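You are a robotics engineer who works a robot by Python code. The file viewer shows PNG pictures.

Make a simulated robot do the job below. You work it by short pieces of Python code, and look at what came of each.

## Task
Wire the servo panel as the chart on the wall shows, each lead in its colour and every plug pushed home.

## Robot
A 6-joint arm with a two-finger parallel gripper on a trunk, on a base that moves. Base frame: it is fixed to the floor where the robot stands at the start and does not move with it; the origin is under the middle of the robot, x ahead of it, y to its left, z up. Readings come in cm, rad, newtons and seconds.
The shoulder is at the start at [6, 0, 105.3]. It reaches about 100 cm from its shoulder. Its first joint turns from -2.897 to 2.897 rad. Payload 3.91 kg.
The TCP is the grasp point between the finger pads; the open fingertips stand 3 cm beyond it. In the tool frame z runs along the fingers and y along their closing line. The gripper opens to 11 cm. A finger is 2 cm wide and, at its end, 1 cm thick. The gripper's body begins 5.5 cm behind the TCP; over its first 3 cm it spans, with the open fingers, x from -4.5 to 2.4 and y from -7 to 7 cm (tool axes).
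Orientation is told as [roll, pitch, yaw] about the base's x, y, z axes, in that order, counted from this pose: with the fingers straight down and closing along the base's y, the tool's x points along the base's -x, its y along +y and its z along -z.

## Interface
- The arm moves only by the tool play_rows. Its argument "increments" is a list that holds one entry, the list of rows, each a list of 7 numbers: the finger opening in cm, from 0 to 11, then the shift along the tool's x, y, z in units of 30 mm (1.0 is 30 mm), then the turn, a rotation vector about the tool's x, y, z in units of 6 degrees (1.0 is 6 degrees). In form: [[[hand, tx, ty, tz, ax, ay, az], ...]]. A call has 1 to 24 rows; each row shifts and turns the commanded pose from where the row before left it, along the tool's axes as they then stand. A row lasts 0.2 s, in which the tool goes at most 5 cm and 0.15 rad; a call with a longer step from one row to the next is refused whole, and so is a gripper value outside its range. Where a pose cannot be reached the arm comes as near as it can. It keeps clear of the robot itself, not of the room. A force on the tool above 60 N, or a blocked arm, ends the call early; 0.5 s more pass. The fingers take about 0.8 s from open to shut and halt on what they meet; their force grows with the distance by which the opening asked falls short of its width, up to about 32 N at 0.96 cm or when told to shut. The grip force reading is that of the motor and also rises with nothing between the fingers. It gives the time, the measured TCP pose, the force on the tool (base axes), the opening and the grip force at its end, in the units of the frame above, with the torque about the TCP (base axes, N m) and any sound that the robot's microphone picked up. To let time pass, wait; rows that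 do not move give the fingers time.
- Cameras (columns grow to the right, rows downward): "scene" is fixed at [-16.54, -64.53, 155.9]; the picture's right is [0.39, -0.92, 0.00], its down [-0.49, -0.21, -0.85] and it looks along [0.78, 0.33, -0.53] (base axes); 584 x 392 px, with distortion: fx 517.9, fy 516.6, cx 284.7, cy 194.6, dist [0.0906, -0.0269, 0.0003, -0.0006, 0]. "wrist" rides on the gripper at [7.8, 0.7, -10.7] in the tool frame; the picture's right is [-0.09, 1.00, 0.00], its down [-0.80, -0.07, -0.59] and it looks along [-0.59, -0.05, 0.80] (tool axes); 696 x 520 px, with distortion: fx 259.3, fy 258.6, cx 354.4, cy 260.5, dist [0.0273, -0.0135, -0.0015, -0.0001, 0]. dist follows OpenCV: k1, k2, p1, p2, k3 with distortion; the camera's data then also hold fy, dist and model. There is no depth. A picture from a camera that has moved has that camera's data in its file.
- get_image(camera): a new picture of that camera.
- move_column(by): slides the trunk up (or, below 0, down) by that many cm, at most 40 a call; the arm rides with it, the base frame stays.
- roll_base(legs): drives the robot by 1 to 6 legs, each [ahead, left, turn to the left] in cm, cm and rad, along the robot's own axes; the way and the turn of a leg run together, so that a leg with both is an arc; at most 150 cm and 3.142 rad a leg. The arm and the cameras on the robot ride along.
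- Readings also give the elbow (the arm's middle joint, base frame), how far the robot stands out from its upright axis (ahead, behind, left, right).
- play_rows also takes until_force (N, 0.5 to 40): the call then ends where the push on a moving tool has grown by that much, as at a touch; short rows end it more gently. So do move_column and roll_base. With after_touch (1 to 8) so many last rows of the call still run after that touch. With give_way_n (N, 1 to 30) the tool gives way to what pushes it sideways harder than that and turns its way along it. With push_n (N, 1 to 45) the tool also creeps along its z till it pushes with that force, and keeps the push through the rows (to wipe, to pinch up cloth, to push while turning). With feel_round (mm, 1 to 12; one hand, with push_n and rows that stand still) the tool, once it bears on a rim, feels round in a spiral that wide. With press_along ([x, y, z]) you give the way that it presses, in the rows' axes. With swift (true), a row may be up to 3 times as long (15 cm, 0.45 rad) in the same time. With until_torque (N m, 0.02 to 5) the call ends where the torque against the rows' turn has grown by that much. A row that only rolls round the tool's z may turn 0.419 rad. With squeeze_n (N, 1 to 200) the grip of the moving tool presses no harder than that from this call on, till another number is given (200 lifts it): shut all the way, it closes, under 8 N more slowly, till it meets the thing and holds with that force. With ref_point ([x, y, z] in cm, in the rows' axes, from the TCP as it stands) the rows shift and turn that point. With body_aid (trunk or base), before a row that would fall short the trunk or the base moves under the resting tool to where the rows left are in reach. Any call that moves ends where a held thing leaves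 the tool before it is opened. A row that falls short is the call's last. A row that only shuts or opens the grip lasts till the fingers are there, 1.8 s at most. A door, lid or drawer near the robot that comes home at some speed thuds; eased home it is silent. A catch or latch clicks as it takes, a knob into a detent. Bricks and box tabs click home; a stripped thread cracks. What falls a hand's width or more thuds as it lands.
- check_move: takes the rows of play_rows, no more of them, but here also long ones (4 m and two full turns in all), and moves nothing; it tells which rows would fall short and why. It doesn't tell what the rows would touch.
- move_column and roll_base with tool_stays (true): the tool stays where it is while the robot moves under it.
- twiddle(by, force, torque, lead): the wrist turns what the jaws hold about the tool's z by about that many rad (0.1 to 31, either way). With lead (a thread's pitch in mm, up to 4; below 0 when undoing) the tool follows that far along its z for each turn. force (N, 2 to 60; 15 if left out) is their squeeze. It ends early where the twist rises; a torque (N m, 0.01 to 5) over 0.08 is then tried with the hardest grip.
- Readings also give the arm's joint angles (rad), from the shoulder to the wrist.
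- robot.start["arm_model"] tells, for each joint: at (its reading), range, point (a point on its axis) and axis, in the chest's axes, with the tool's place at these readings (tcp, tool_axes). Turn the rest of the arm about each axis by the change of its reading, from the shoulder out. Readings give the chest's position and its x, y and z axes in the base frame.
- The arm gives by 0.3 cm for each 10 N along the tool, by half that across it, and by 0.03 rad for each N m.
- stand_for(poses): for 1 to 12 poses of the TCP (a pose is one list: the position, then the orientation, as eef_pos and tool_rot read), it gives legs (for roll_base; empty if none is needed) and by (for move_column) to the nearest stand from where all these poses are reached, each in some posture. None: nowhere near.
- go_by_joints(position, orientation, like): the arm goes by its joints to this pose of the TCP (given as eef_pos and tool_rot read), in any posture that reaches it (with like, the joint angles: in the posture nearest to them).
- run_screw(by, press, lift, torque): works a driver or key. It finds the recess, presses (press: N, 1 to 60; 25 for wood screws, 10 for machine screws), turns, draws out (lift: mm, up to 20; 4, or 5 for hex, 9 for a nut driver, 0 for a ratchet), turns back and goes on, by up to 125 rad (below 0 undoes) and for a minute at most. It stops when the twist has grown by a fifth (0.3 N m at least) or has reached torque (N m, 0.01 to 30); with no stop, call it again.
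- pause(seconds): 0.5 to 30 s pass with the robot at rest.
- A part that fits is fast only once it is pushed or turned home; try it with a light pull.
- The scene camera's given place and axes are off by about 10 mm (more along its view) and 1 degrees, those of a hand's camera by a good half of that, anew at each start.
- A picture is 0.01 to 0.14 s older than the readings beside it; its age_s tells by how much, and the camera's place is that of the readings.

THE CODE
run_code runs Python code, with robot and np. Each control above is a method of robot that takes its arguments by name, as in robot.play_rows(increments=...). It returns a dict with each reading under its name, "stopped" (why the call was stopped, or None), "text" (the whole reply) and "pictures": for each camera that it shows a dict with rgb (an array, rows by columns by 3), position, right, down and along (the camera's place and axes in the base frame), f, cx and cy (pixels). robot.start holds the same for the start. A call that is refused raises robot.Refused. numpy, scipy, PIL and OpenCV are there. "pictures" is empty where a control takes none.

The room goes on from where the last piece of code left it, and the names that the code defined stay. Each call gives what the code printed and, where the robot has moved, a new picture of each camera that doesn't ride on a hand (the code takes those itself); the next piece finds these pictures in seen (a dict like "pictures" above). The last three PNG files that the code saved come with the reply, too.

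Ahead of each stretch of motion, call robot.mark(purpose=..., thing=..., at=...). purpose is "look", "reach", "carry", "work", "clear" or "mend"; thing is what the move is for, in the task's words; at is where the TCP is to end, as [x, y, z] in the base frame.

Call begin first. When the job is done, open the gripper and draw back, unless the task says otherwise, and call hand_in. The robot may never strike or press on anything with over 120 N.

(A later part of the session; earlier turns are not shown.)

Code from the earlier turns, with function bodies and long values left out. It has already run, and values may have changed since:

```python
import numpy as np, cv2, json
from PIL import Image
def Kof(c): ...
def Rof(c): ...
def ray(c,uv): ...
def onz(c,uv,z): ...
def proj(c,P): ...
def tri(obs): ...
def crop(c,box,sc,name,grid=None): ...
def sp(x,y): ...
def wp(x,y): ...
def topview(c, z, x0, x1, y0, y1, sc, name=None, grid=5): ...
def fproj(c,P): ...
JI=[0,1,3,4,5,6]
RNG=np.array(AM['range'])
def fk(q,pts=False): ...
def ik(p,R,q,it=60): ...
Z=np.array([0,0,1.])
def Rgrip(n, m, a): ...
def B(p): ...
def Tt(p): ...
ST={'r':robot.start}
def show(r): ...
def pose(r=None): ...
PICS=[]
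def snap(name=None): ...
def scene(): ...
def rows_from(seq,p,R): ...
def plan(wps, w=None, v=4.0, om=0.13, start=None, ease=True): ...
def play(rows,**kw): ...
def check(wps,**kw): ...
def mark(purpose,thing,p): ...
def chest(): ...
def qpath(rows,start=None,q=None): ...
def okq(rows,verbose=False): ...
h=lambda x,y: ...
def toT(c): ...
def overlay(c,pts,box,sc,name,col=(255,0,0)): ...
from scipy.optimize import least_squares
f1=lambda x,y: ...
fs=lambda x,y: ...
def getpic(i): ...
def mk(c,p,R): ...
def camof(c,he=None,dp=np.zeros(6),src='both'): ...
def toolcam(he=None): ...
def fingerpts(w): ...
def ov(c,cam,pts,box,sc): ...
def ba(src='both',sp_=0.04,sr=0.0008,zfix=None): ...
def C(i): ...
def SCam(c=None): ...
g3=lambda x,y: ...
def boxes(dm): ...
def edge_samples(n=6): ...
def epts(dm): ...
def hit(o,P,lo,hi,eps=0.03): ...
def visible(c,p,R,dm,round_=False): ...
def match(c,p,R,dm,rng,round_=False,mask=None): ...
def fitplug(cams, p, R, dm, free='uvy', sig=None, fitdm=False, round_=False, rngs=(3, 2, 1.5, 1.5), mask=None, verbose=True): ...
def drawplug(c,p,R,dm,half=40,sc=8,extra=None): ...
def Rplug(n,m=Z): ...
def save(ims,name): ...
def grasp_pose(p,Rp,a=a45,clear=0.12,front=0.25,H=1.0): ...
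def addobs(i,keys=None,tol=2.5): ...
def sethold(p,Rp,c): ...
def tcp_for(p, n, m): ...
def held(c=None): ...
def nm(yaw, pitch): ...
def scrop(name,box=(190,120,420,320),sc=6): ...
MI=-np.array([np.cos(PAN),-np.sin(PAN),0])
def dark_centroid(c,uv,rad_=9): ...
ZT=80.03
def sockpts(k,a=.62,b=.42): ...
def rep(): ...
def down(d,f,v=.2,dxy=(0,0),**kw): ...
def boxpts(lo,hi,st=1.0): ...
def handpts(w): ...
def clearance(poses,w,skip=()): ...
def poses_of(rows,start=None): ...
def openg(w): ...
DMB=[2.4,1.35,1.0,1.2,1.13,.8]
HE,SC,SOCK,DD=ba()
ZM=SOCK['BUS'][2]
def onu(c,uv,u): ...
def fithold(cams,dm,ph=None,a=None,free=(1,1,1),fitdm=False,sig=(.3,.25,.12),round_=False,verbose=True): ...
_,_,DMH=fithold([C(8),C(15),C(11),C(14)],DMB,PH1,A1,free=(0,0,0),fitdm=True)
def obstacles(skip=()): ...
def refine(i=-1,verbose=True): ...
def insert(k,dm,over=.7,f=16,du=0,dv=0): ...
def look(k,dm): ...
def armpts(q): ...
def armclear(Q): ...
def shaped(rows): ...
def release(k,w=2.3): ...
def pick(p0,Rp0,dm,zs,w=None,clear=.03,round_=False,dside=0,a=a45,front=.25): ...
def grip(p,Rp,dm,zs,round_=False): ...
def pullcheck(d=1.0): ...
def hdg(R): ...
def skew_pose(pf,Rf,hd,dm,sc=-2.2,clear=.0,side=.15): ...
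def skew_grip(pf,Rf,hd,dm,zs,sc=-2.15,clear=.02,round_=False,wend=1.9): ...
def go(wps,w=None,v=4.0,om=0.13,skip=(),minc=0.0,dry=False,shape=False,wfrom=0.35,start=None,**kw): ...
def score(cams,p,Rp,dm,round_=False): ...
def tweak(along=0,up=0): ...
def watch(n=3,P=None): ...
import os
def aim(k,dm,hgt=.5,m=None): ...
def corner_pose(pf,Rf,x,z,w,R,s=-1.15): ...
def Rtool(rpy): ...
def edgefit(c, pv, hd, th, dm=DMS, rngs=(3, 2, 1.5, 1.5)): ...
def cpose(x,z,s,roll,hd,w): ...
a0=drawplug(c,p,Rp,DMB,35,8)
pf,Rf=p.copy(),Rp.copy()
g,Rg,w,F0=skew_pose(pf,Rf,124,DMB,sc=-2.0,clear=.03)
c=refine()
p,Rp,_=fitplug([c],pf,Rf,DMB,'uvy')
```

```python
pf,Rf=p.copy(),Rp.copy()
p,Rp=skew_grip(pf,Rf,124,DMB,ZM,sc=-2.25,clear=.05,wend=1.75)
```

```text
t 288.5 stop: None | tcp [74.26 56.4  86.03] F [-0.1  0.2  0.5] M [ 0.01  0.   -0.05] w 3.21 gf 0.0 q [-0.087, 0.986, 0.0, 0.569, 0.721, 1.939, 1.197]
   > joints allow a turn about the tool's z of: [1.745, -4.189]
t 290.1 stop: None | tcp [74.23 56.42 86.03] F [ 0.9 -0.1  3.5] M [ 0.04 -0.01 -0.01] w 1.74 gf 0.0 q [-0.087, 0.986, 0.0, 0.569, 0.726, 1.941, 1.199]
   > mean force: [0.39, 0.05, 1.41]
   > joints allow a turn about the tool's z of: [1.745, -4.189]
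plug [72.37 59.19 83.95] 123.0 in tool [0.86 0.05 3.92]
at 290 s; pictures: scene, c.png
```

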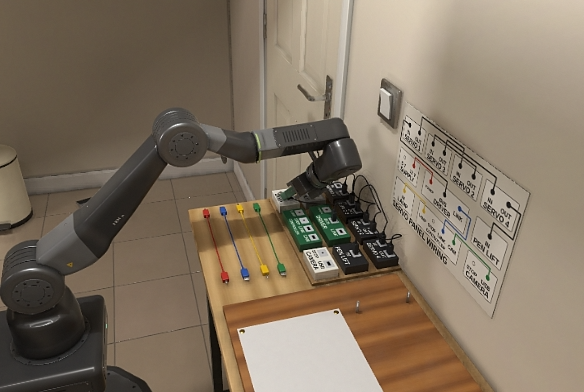

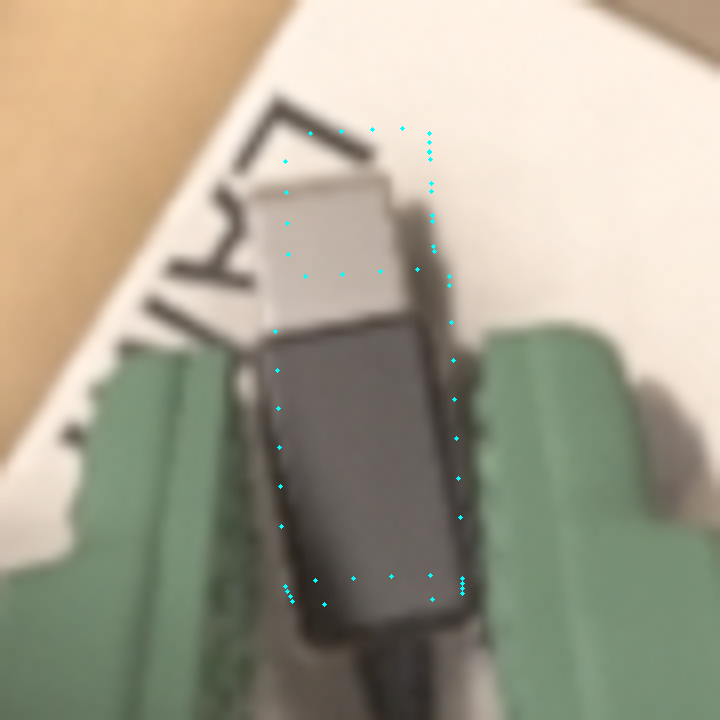

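```python
c=C(-1);n_=nm(124,0)[0]
p,Rp,_=fitplug([c],p-.42*n_-.12*c['tR2'][:,1],Rplug(nm(130,0)[0]),DMB,'uvy')
t=c['tR2'].T@(p-c['tp2']);gap=(t[0]+t[2]-4)/2**.5;print(hdg(Rp),t.round(2),'corner behind face',gap)
a0=drawplug(c,p,Rp,DMB,35,8)
back=max(0,.3-gap)
p0,R=pose()
play(rows_from([(p0-back*n_+Z*.08,R,1.75)],p0,R))
snap();c=refine()
grip(p,Rp,DMB,ZM)
save([a0,np.array(Image.open('b.png'))],'b.png')
```

```text
plug [72.39 58.78 83.95] nose [-0.665  0.746  0.   ] wide [-0.746 -0.665  0.   ] n 37 mad 0.3 sd [0.012 0.012 0.008] 
131.7152518328043 [ 0.61 -0.16  3.67] corner behind face 0.19660827065862382
t 290.6 stop: None | tcp [74.46 56.33 86.22] F [-0.6  0.7  0.2] M [ 0.01 -0.01  0.02] w 1.74 gf 0.5 q [-0.086, 0.99, 0.0, 0.565, 0.726, 1.944, 1.201]
   > joints allow a turn about the tool's z of: [1.745, -4.189]
t 291.8 stop: None | tcp [74.35 56.38 86.23] F [-0.4  0.3  0.1] M [-0.01 -0.    0.  ] w 1.38 gf 31.7 q [-0.087, 0.986, 0.0, 0.567, 0.723, 1.944, 1.201]
   > mean force: [-0.16, -0.08, -0.1]
   > joints allow a turn about the tool's z of: [1.745, -4.189]
plug [72.71 58.85 83.95] nose [-0.556  0.832  0.   ] wide [-0.832 -0.556  0.   ] n 48 mad 0.25 sd [0.009 0.009] 
hold [0.61 0.02 3.82] 44.8
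at 292 s; pictures: scene, b.png
```

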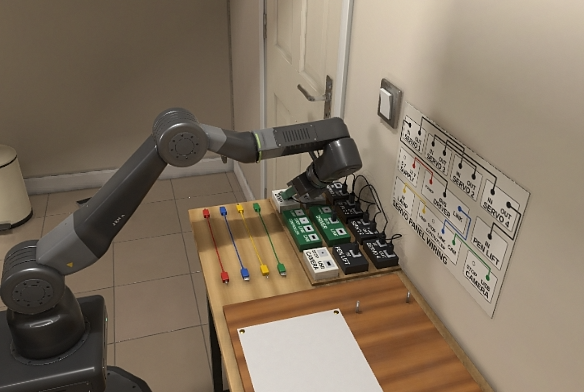

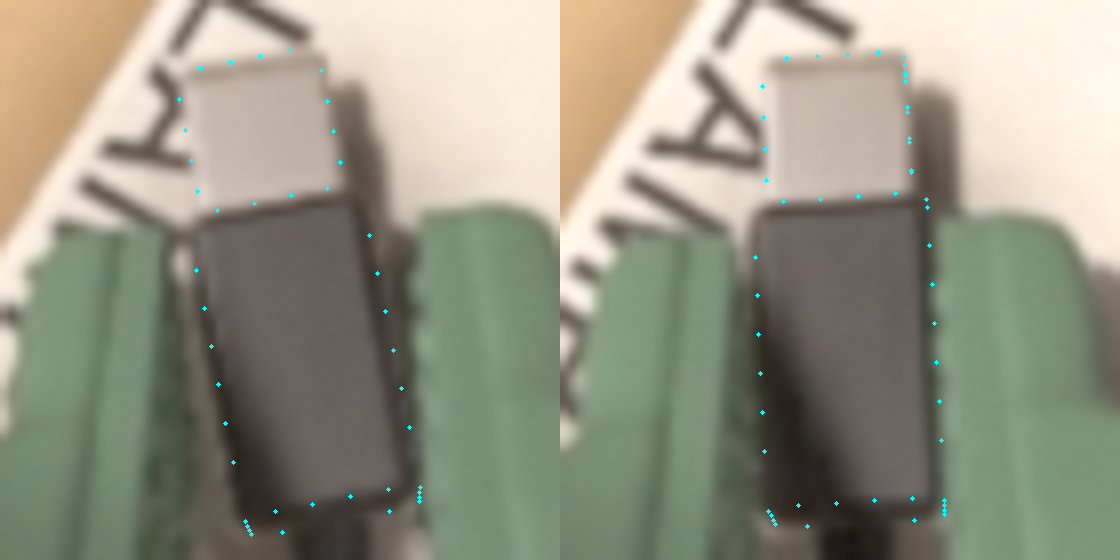

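```python
k='S1I';S=SOCK[k]
wps=[tcp_for((73.6,58.8,86.2),*nm(123,14)),tcp_for((78.8,59.2,88.2),*nm(138,52)),tcp_for(S+[-4.5,-.3,4.0],*nm(170,83)),tcp_for(S+[-1.2,0,3.0],-Z,MI)]
go(wps,dry=True)
mark('carry','black lead to SERVO 1 IN',wps[-1][0])
go(wps,minc=.3)
snap('a.png');c=refine();s=scrop('b.png',(270,140,400,260),8)
ph,a,_=fithold([C(-1)],DMH,sig=(.2,.1,.03))
hp,hR=held(c);save([drawplug(c,hp,hR,DMH,50,8,sockpts(k)),drawplug(s,hp,hR,DMH,20,20,sockpts(k))],'c.png')
```

```text
rows 16 min elbow 0.54 wrist 0.6 1.92 clear [(0.78, 0, ('finger', 'lamp'))]
rows 16 min elbow 0.54 wrist 0.6 1.92 clear [(0.78, 0, ('finger', 'lamp'))]
t 295.4 stop: None | tcp [85.79 60.22 89.81] F [ 0.   0.  -0.3] M [-0.01 -0.03  0.  ] w 1.38 gf 31.2 q [-0.38, 0.763, 0.0, 1.079, -0.463, 0.607, 0.654]
   > joints allow a turn about the tool's z of: [2.269, -3.665]
refine 3 [-0.059  0.019 -0.002] mad 0.15
hold fit: along,up,pitch,side [-0.049  0.034 -0.03   0.004] sd [0.021 0.059 0.017 0.006] mad 0.09 n 51
at 295 s; pictures: scene, a.png, b.png, c.png
```

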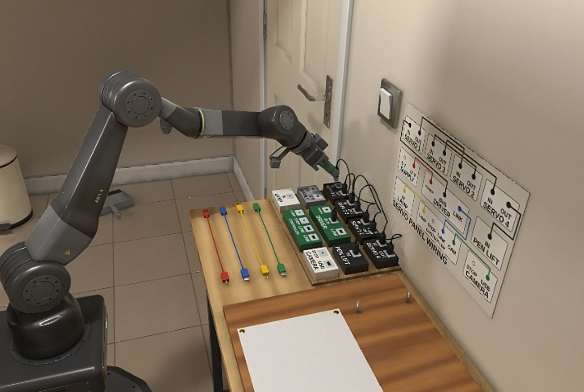

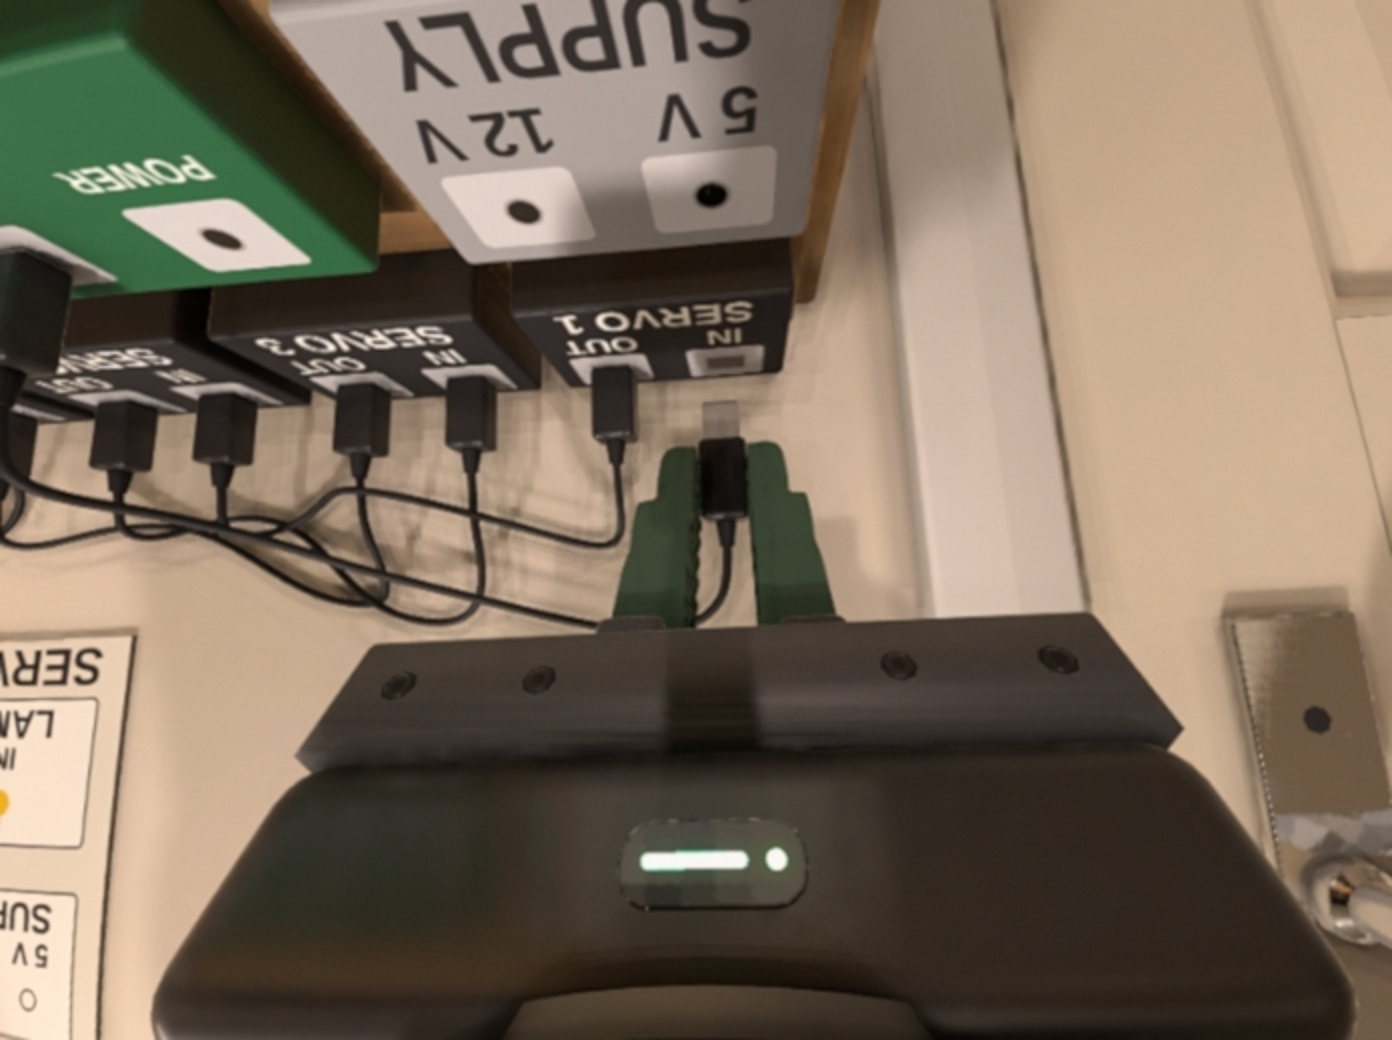

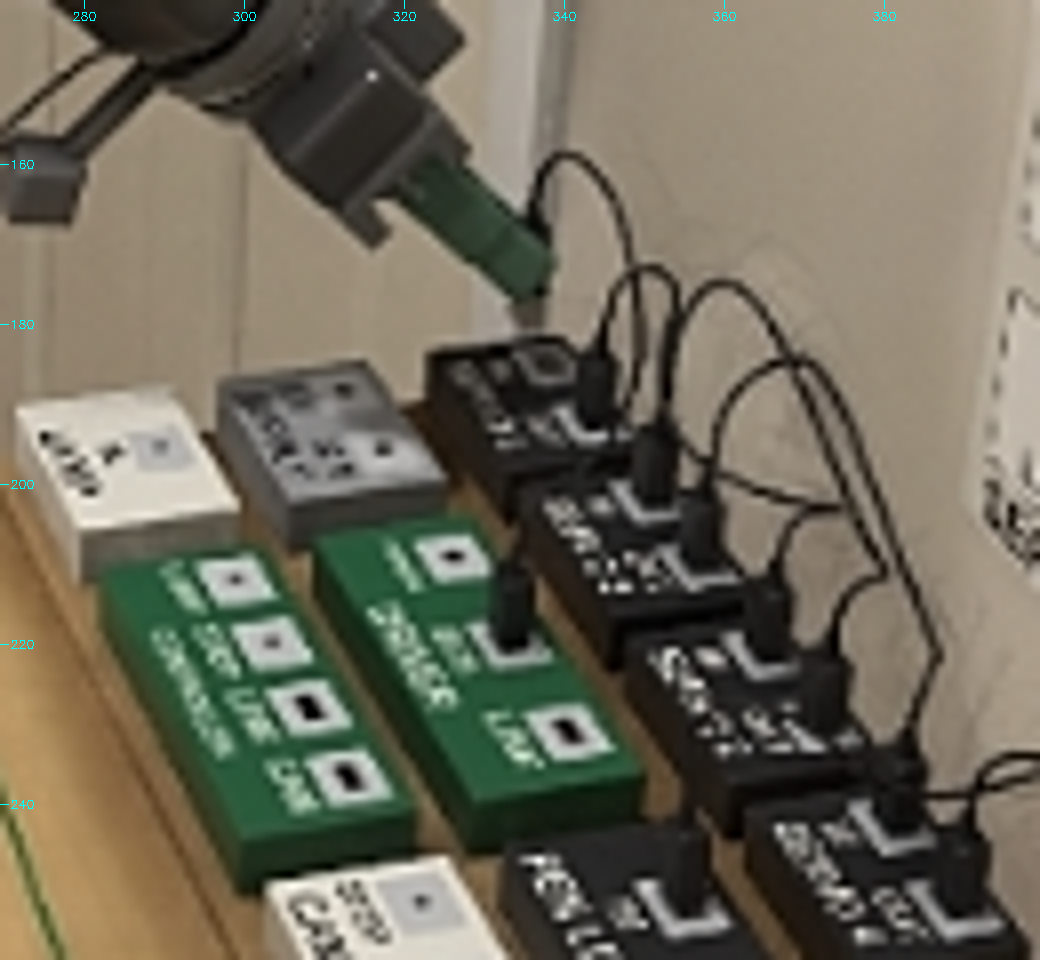

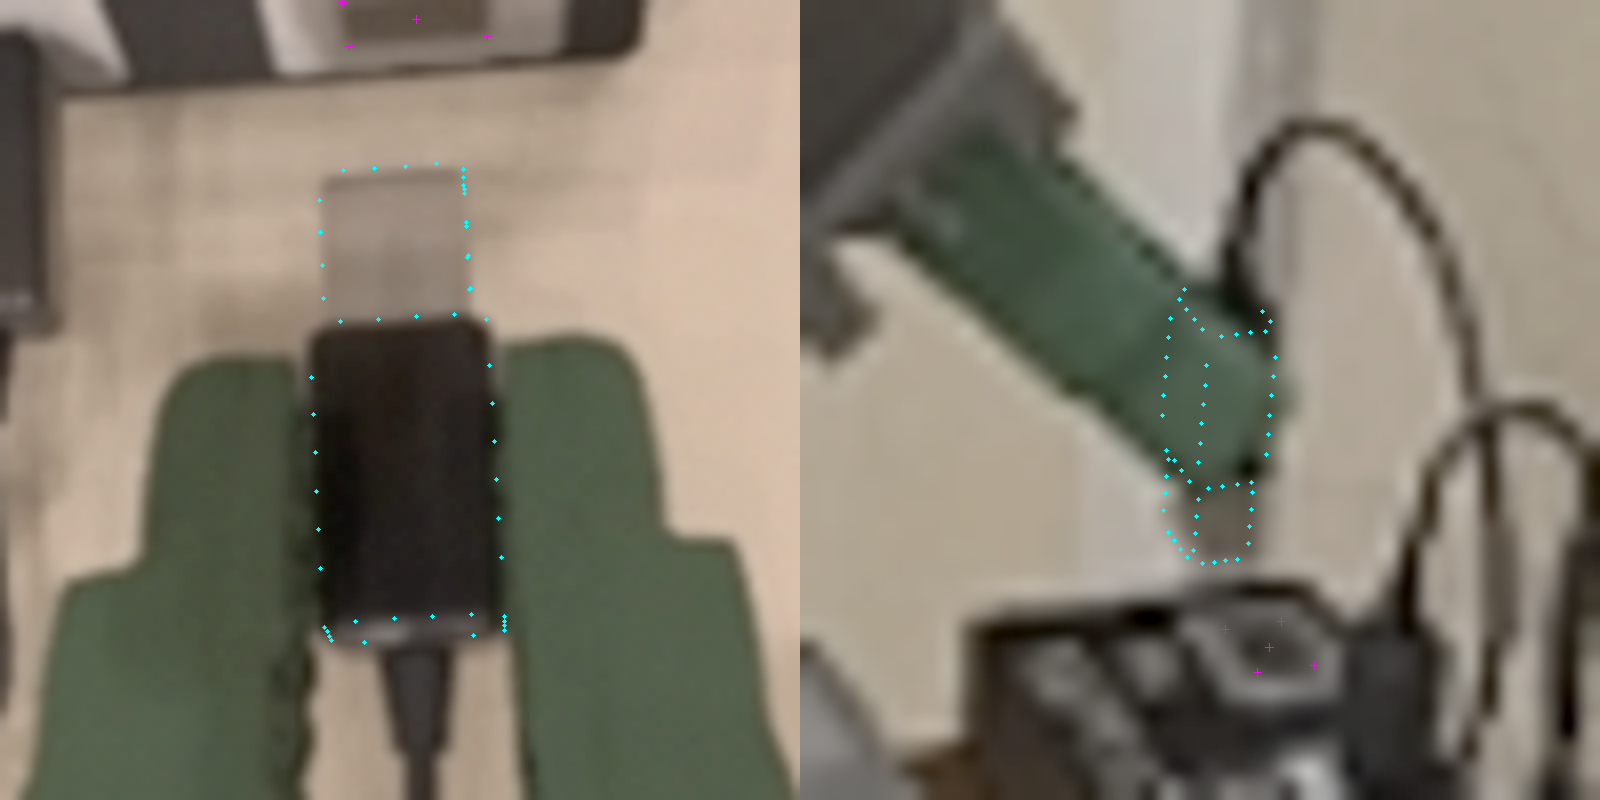

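```python
tweak(-.05,0)
aim(k,DMH)
r=insert(k,DMH)
look(k,DMH)
```

```text
refine 3 [-0.059  0.019 -0.002] mad 0.15
rows 3 min elbow 1.06 wrist 0.58 0.6 clear [(1.44, 1, ('finger', 'plug S1O'))]
t 296.5 stop: None | tcp [86.72 60.48 88.25] F [0.1 0.1 0.3] M [0.   0.04 0.02] w 1.38 gf 31.0 q [-0.377, 0.801, 0.0, 1.065, -0.48, 0.574, 0.677]
   > joints allow a turn about the tool's z of: [2.269, -3.665]
refine 2 [ 0.076  0.002 -0.008] mad 0.21
error [-0.02 -0.    1.74]
t 299.3 stop: None | tcp [86.89 60.59 86.55] F [-3.8 -3.  13.5] M [-0.15 -0.2  -0.08] w 1.38 gf 31.3 q [-0.377, 0.82, 0.0, 1.098, -0.543, 0.524, 0.742]
   > joints allow a turn about the tool's z of: [2.269, -3.665]
   > heard: snap
   plug face [89.2  60.57 83.5 ] above socket 0.05 nose [ 0.015 -0.002 -1.   ]
at 299 s; pictures: scene, c.png
```

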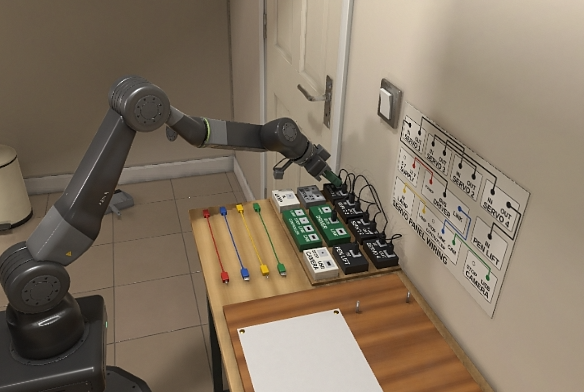

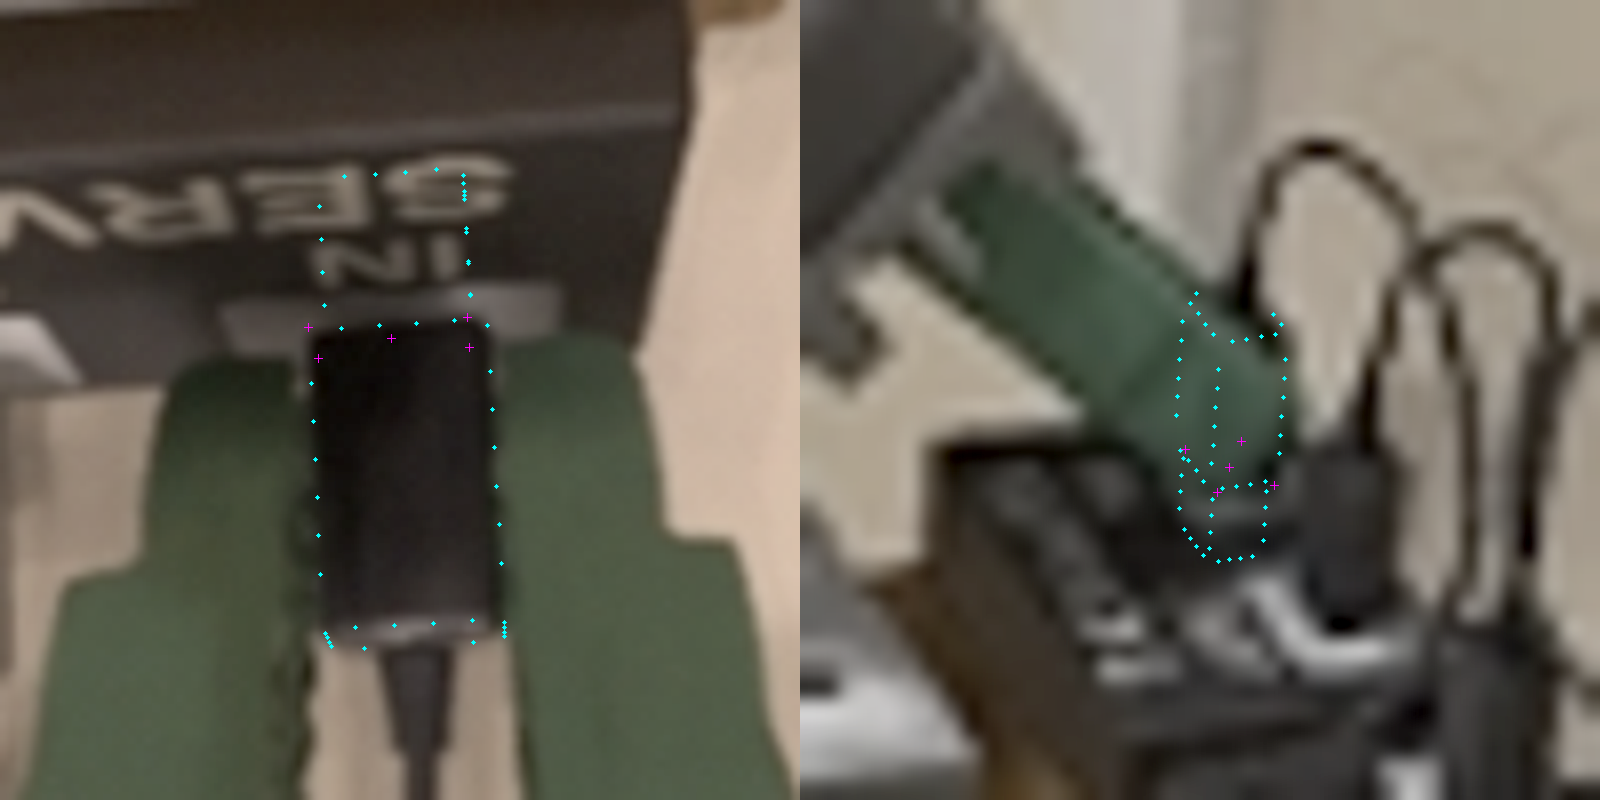

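```python
r=pullcheck(1.0)
if Tt(r['ft_force'])[2]<-2.5: release(k)
```

```text
t 300.2 stop: None | tcp [86.98 60.56 86.56] F [-3.6 -3.2 -4.4] M [-0.1   0.18 -0.1 ] w 1.38 gf 31.4 q [-0.377, 0.82, 0.0, 1.077, -0.503, 0.559, 0.703]
   > mean force: [-5.07, 1.03, -3.17]
   > joints allow a turn about the tool's z of: [2.269, -3.665]
   plug face [89.23 60.54 83.46] above socket 0.01 nose [-0.006 -0.002 -1.   ]
t 301.4 stop: None | tcp [86.94 60.54 86.56] F [ 0.4  0.7 -0.1] M [0.01 0.02 0.04] w 2.26 gf 0.1 q [-0.377, 0.819, 0.0, 1.08, -0.504, 0.557, 0.705]
   > mean force: [0.33, -0.43, 0.01]
   > joints allow a turn about the tool's z of: [2.269, -3.665]
at 301 s; pictures: scene
```

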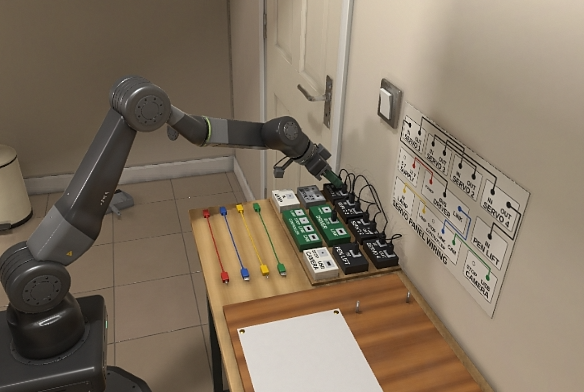

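```python
print(len(PICS))
GU={'redL':(51.8,61.3),'blueL':(56.3,61.3),'yelL':(60.9,61.3),'grnL':(65.2,60.7),'redR':(51.8,33),'blueR':(56.3,33),'yelR':(60.9,33),'grnR':(64.6,33)}
def seenby(P):
    out=[]
    for i in range(len(PICS)):
        c=C(i);P=np.array(P)
        if (P-c['position'])@c['along']<3: continue
        uv=fproj(c,P)[0]
        if 25<uv[0]<670 and 25<uv[1]<295 and not(290<uv[0]<430 and uv[1]>200):
            out.append((round(float(np.linalg.norm(P-c['position'])),1),i,tuple(uv.round().astype(int).tolist())))
    return sorted(out)
for k_,v_ in GU.items(): print(k_,seenby([*v_,ZT+.5])[:12])
```

```text
105
redL [(31.4, 99, (174, 96)), (31.6, 2, (660, 260)), (31.7, 100, (174, 96)), (31.7, 101, (173, 95)), (32.1, 97, (193, 91)), (32.5, 98, (185, 102)), (36.2, 90, (43, 184)), (36.4, 57, (31, 189)), (36.4, 58, (31, 189)), (36.5, 91, (46, 205)), (37.0, 93, (33, 214)), (37.6, 92, (34, 216))]
blueL [(28.1, 99, (214, 119)), (28.4, 100, (214, 118)), (28.4, 101, (213, 117)), (28.6, 2, (600, 264)), (28.9, 97, (232, 114)), (29.3, 98, (223, 124)), (32.7, 90, (88, 189)), (32.8, 57, (76, 194)), (32.8, 58, (77, 194)), (32.9, 91, (91, 210)), (33.3, 93, (78, 219)), (33.9, 92, (78, 221))]
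yelL [(18.4, 94, (110, 156)), (20.3, 96, (150, 61)), (20.4, 95, (151, 61)), (25.2, 99, (258, 143)), (25.4, 100, (257, 142)), (25.4, 101, (257, 141)), (25.9, 2, (539, 268)), (26.1, 97, (274, 139)), (26.4, 98, (264, 147)), (29.2, 90, (138, 194)), (29.3, 57, (126, 199)), (29.3, 58, (127, 200))]
grnL [(18.3, 94, (210, 186)), (19.5, 96, (226, 128)), (19.6, 95, (227, 128)), (22.7, 99, (297, 172)), (22.9, 101, (295, 170)), (23.0, 100, (296, 171)), (23.8, 97, (310, 169)), (23.9, 2, (484, 263)), (24.0, 98, (301, 175)), (26.3, 57, (173, 212)), (26.3, 58, (174, 212)), (26.3, 90, (184, 206))]
redR [(17.3, 43, (480, 292)), (17.3, 44, (479, 291)), (19.5, 29, (561, 288)), (19.6, 28, (558, 288)), (20.3, 42, (464, 285)), (22.0, 6, (643, 290)), (22.1, 5, (643, 291)), (22.2, 27, (527, 288)), (25.1, 4, (589, 271)), (32.2, 3, (610, 91)), (58.7, 1, (74, 151)), (68.2, 0, (101, 265))]
blueR [(17.4, 29, (481, 292)), (17.5, 28, (479, 293)), (19.2, 6, (558, 293)), (19.3, 5, (559, 294)), (20.4, 27, (461, 291)), (22.7, 4, (523, 276)), (28.8, 7, (516, 36)), (29.6, 3, (551, 96)), (60.1, 1, (81, 181)), (70.0, 0, (116, 283))]
yelR [(20.8, 4, (458, 282)), (26.6, 77, (28, 190)), (27.1, 76, (37, 165)), (27.3, 7, (460, 83)), (27.6, 3, (492, 102)), (28.5, 75, (52, 150)), (61.8, 1, (89, 209))]
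grnR [(20.4, 42, (290, 294)), (23.8, 77, (82, 185)), (24.3, 76, (89, 159)), (25.8, 75, (101, 145)), (26.4, 3, (446, 107)), (26.6, 7, (421, 117)), (63.3, 1, (94, 229))]
at 301 s; pictures: none, as the robot has not moved
```

```python
def tile(i,P,half=36,sc=6):
    c=C(i);x,y=fproj(c,np.array(P))[0];crop(c,(int(x)-half,int(y)-half,int(x)+half,int(y)+half),sc,'t.png',10);a=np.array(Image.open('t.png'));os.remove('t.png')
    cv2.putText(a,str(i),(a.shape[1]-50,a.shape[0]-10),0,.7,(0,255,255),2);return a
import os
r1=[tile(i,[51.8,34.2,ZT+.5]) for i in (43,28,42,5)]
r2=[tile(i,[56.3,34.2,ZT+.5]) for i in (28,5,27,4)]
Image.fromarray(np.vstack([np.hstack(r1),np.hstack(r2)])).save('a.png')
r1=[tile(i,[60.9,60.3,ZT+.5]) for i in (94,95,99,2)]
r2=[tile(i,[65.2,59.8,ZT+.5]) for i in (94,95,99,2)]
Image.fromarray(np.vstack([np.hstack(r1),np.hstack(r2)])).save('b.png')
```

```text
at 301 s; pictures: a.png, b.png
```

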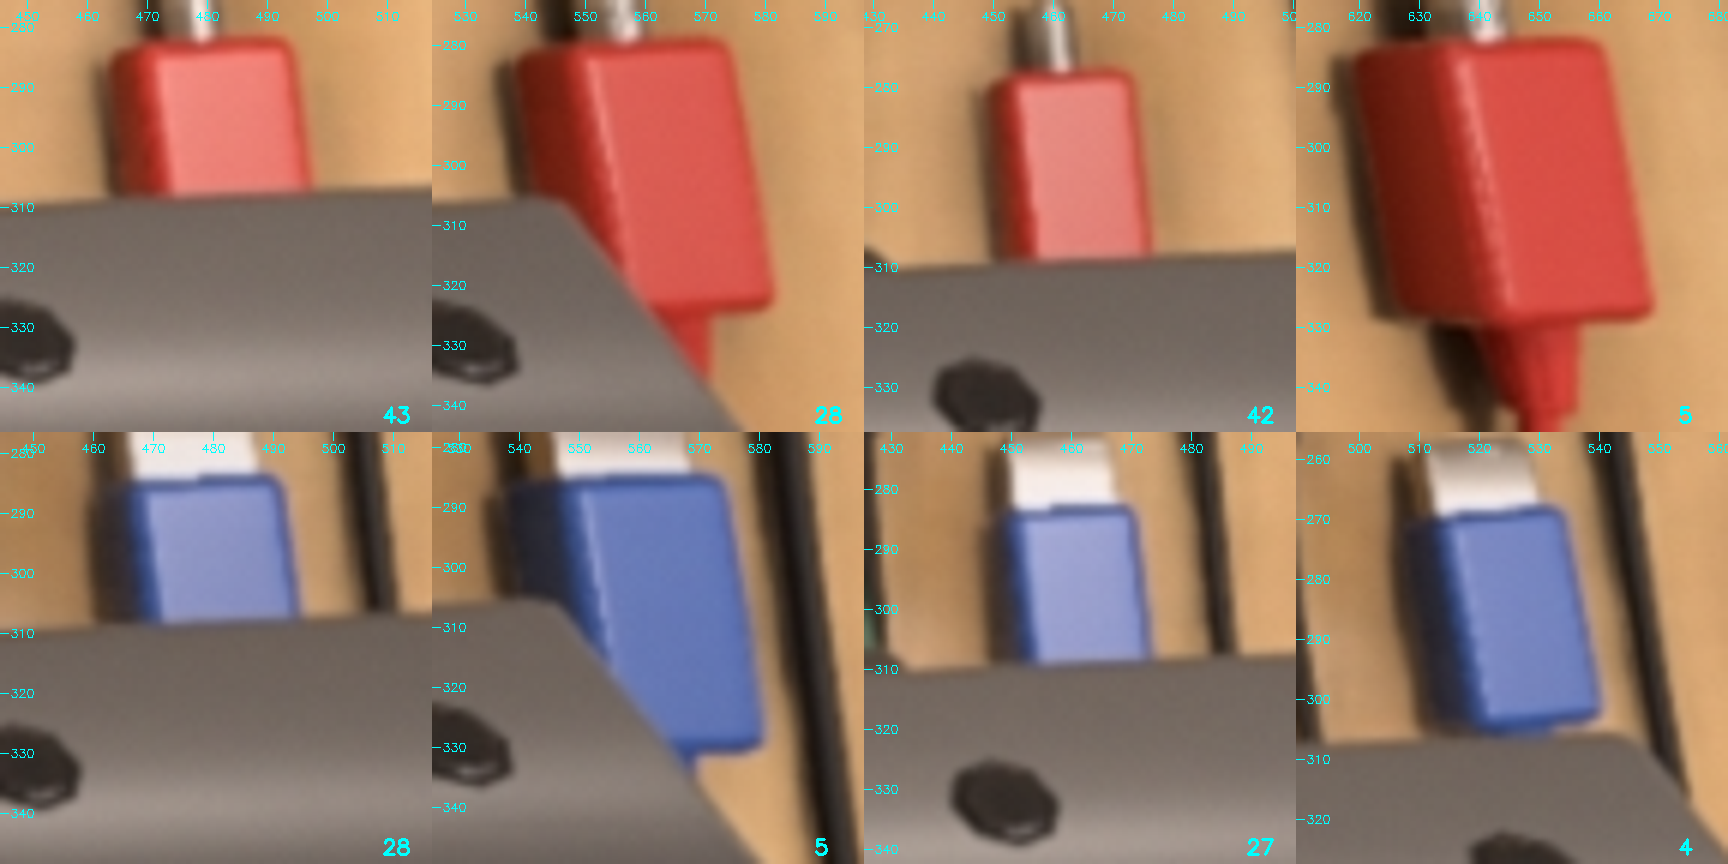

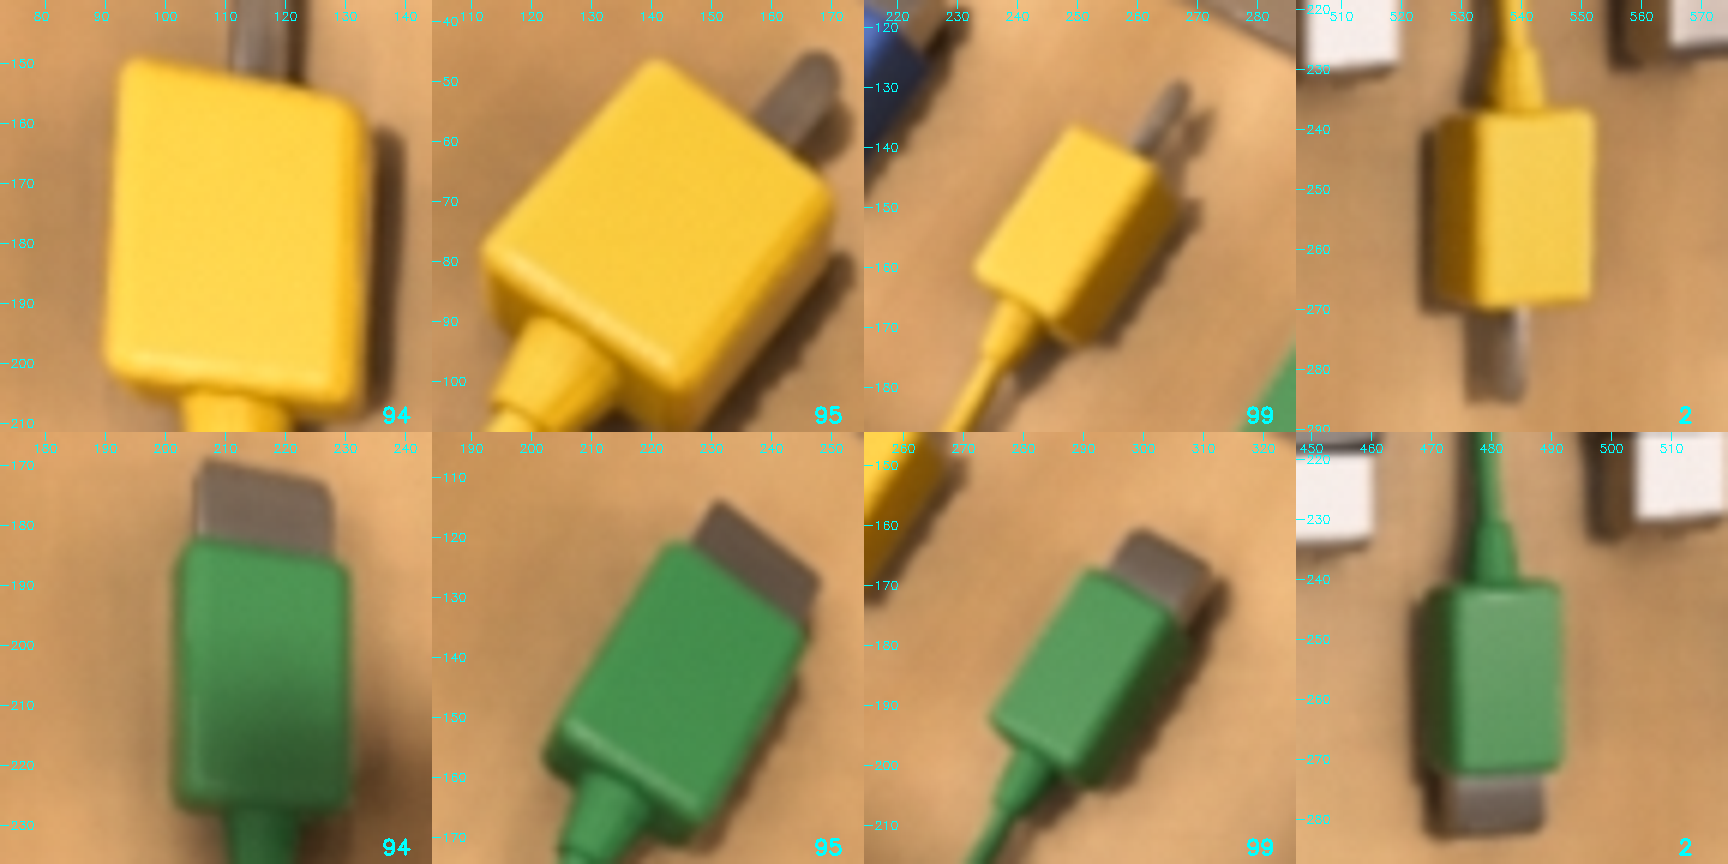

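```python
def fitdims(cams,p,hd,dm,zs,round_=False,rngs=(4,3,2,1.5,1.5)):
    dm=np.array(dm,float)
    def ap(x,j=0):
        d=dm+x[3:9];off=x[9+2*j:11+2*j]
        return np.array([p[0]+x[0]+off[0],p[1]+x[1]+off[1],zs+d[2]/2]),Rplug(nm(hd+np.degrees(x[2]),0)[0]),d
    x=np.zeros(9+2*len(cams))
    for rng in rngs:
        M=[match(c,*ap(x,j),rng,round_) for j,c in enumerate(cams)]
        def res(x):
            out=[]
            for j,(c,m) in enumerate(zip(cams,M)):
                pp,RR,d=ap(x,j);P=epts(d)@RR.T+pp;out.append((((fproj(c,P)-m[1])*m[2]).sum(1)*m[3])[m[0]]/.4)
            return np.concatenate(out+[x[:3]/np.array([1,1,.3]),x[3:9]/.3,x[9:]/.1])
        s=least_squares(res,x,loss='cauchy');x=s.x
    sd=np.sqrt(np.diag(np.linalg.inv(s.jac.T@s.jac)))
    x0=x.copy();x0[9:]=0;pp,RR,d=ap(x0);print(pp.round(2),hdg(RR).round(1),'dims',d.round(2),'sd',sd[3:9].round(2),'mad',round(np.median(np.abs(s.fun))*.4,2),'offs',x[9:].round(2))
    return pp,RR,d,np.hstack([drawplug(c,*ap(x,j),42,5) for j,c in enumerate(cams)])
def startp(i,uv,H): return onz(C(i),uv,ZT+H)
o=[]
o.append(fitdims([C(i) for i in (43,28,42,5)],startp(43,(483,282.5),1.4),-90,[2.4,1.4,1.4,1.0,.55,.55],ZT,True))
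o.append(fitdims([C(i) for i in (28,5,27,4)],startp(28,(480,284.5),.8),-90,[2.4,1.45,.8,1.2,1.2,.45],ZT))
o.append(fitdims([C(i) for i in (94,95,99,2)],startp(99,(255.5,139.5),1.4),90,[2.4,1.4,1.4,1.4,.35,.35],ZT,True))
o.append(fitdims([C(i) for i in (94,95,99,2)],startp(99,(298.5,171),.85),88,[2.4,1.45,.85,.8,1.2,.5],ZT))
Image.fromarray(np.vstack([x[3] for x in o[:2]])).save('a.png');Image.fromarray(np.vstack([x[3] for x in o[2:]])).save('b.png')
```

```text
[52.11 32.51 80.74] -89.0 dims [2.48 1.28 1.42 1.   0.55 0.55] sd [0.02 0.02 0.02 0.3  0.3  0.3 ] mad 0.11 offs [-0.15 -0.02  0.04 -0.01 -0.04  0.    0.08  0.04]
[56.27 32.49 80.4 ] -89.2 dims [2.4  1.34 0.73 0.94 1.2  0.  ] sd [0.3  0.01 0.06 0.01 0.01 0.02] mad 0.06 offs [ 0.   -0.02 -0.06  0.    0.06  0.11 -0.   -0.04]
[61.26 61.24 80.65] 89.9 dims [2.49 1.44 1.23 1.4  0.35 0.35] sd [0.02 0.02 0.02 0.3  0.3  0.3 ] mad 0.2 offs [ 0.04 -0.    0.07 -0.1  -0.03  0.   -0.1   0.11]
[65.63 60.55 80.79] 89.8 dims [2.41 1.34 1.52 0.81 1.12 1.09] sd [0.02 0.02 0.04 0.02 0.01 0.06] mad 0.16 offs [-0.14  0.06 -0.07 -0.16  0.16  0.04  0.09 -0.04]
at 301 s; pictures: a.png, b.png
```

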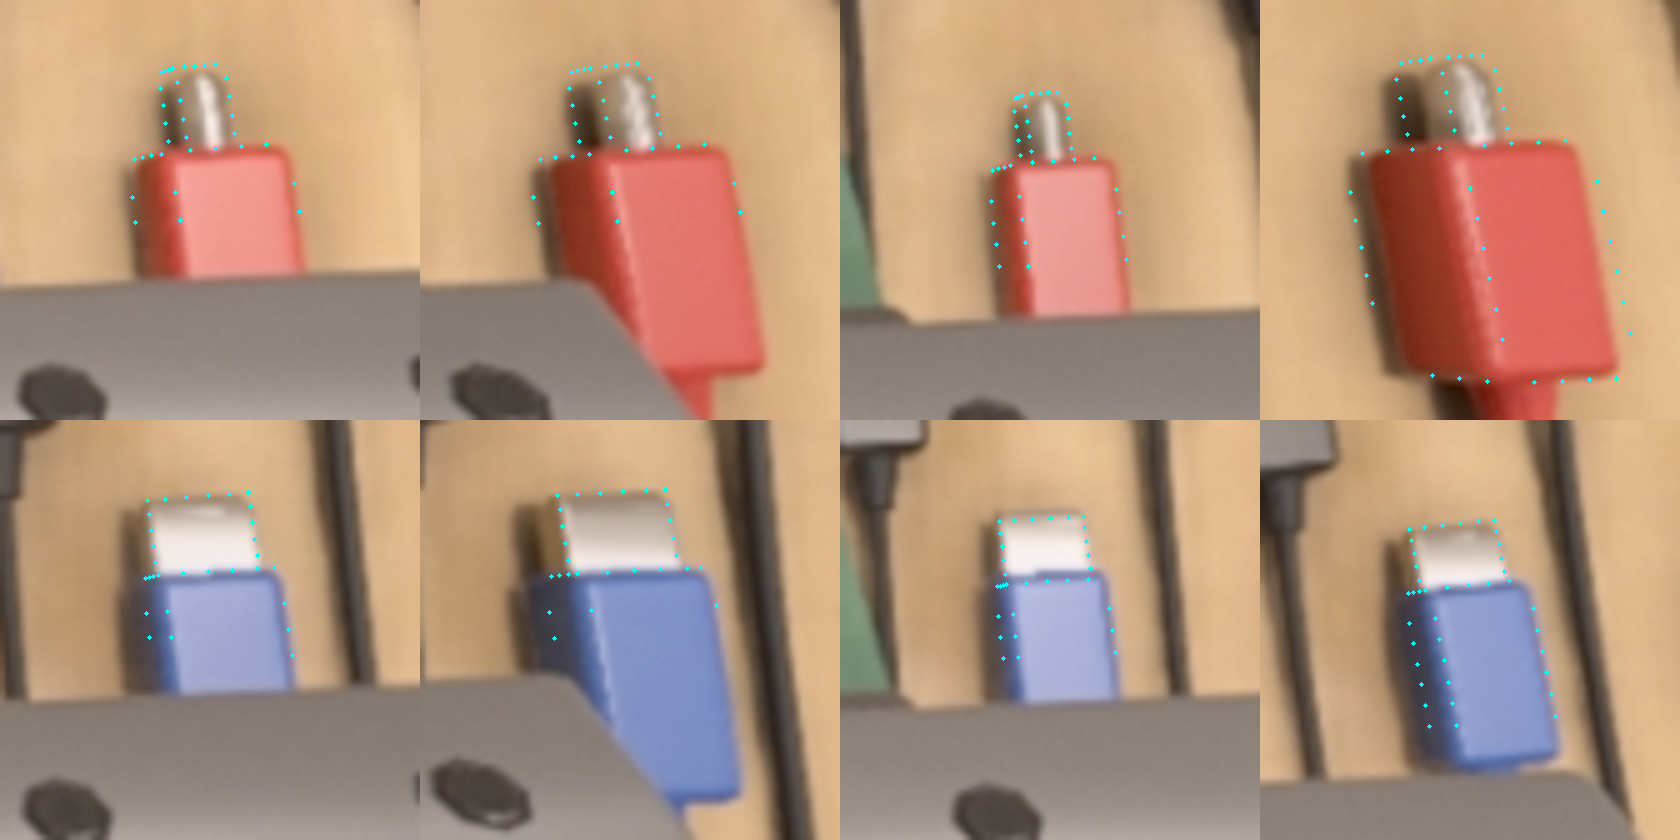

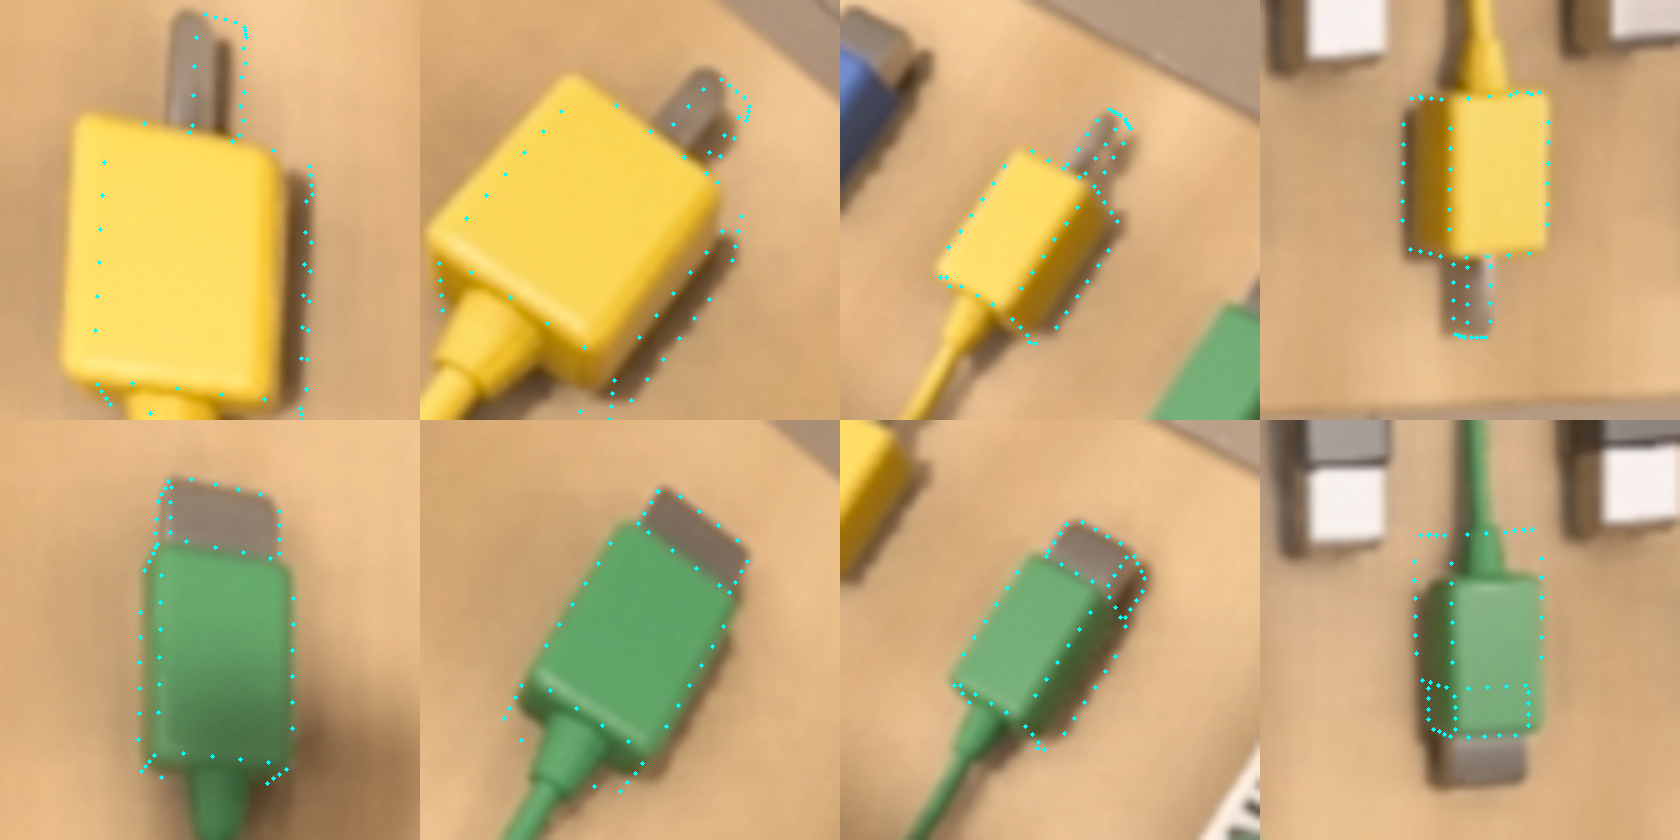

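```python
def chroma(c,P,col,bg=None):
    # copy of the camera whose picture keeps only the plug's colour, blind to shadows on the background
    x,y=fproj(c,np.array(P))[0].astype(int);a=c['rgb'].astype(float)
    pat=a[max(0,y-45):y+45,max(0,x-45):x+45].reshape(-1,3)
    nrm=pat/np.linalg.norm(pat,axis=1)[:,None].clip(1)
    b=np.median(nrm,0) if bg is None else np.array(bg,float);b/=np.linalg.norm(b)
    q=np.array({'red':(200,55,48),'blue':(80,100,175),'yel':(245,200,55),'grn':(60,140,70)}[col],float);w=q-(q@b)*b;w/=np.linalg.norm(w)
    f=a@w;d=dict(c);g=(8+f/9.).clip(3.2,None)**2-10
    d['rgb']=np.repeat(g[...,None],3,2).astype(np.float32);d['raw']=c['rgb'];return d
_dp=drawplug if '_dp' not in globals() else _dp
def drawplug(c,*a,**k):
    if 'raw' in c: c=dict(c,rgb=c['raw'])
    return _dp(c,*a,**k)
o=[]
P_=startp(43,(483,282.5),1.3);o.append(fitdims([chroma(C(i),P_,'red',(215,165,110)) for i in (43,28,42,5)],P_,-89,[2.4,1.4,1.3,1.0,.55,.55],ZT,True))
P_=startp(28,(480,284.5),.9);o.append(fitdims([chroma(C(i),P_,'blue',(215,165,110)) for i in (28,5,27,4)],P_,-89,[2.4,1.4,.9,.9,1.2,.45],ZT))
P_=startp(94,(112,152),1.3);o.append(fitdims([chroma(C(i),P_,'yel',(215,165,110)) for i in (94,95,99,2)],P_,90,[2.4,1.4,1.3,1.4,.35,.35],ZT,True))
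P_=startp(94,(217,184),.9);o.append(fitdims([chroma(C(i),P_,'grn',(215,165,110)) for i in (94,95,99,90)],P_,89,[2.4,1.4,.9,.9,1.2,.45],ZT))
Image.fromarray(np.vstack([x[3] for x in o[:2]])).save('a.png');Image.fromarray(np.vstack([x[3] for x in o[2:]])).save('b.png')
```

```text
[51.93 32.49 80.61] -89.6 dims [2.51 1.3  1.17 1.   0.55 0.55] sd [0.02 0.01 0.02 0.3  0.3  0.3 ] mad 0.09 offs [-0.08 -0.02  0.03  0.    0.02 -0.02 -0.    0.04]
[56.21 32.56 80.27] -89.5 dims [2.4  1.53 0.48 0.93 1.2  0.  ] sd [0.3  0.02 0.06 0.01 0.01 0.01] mad 0.19 offs [ 0.02  0.   -0.08  0.02  0.08 -0.02 -0.02  0.  ]
[60.95 61.32 80.55] 90.6 dims [2.48 1.44 1.05 1.4  0.35 0.35] sd [0.02 0.01 0.03 0.3  0.3  0.3 ] mad 0.23 offs [ 0.08  0.01  0.18 -0.01 -0.07 -0.03 -0.06  0.02]
[65.48 60.78 80.48] 90.6 dims [2.45 1.44 0.89 0.74 1.3  0.55] sd [0.02 0.01 0.03 0.03 0.03 0.06] mad 0.14 offs [ 0.03  0.    0.09  0.02 -0.06 -0.06 -0.04  0.02]
at 301 s; pictures: a.png, b.png
```

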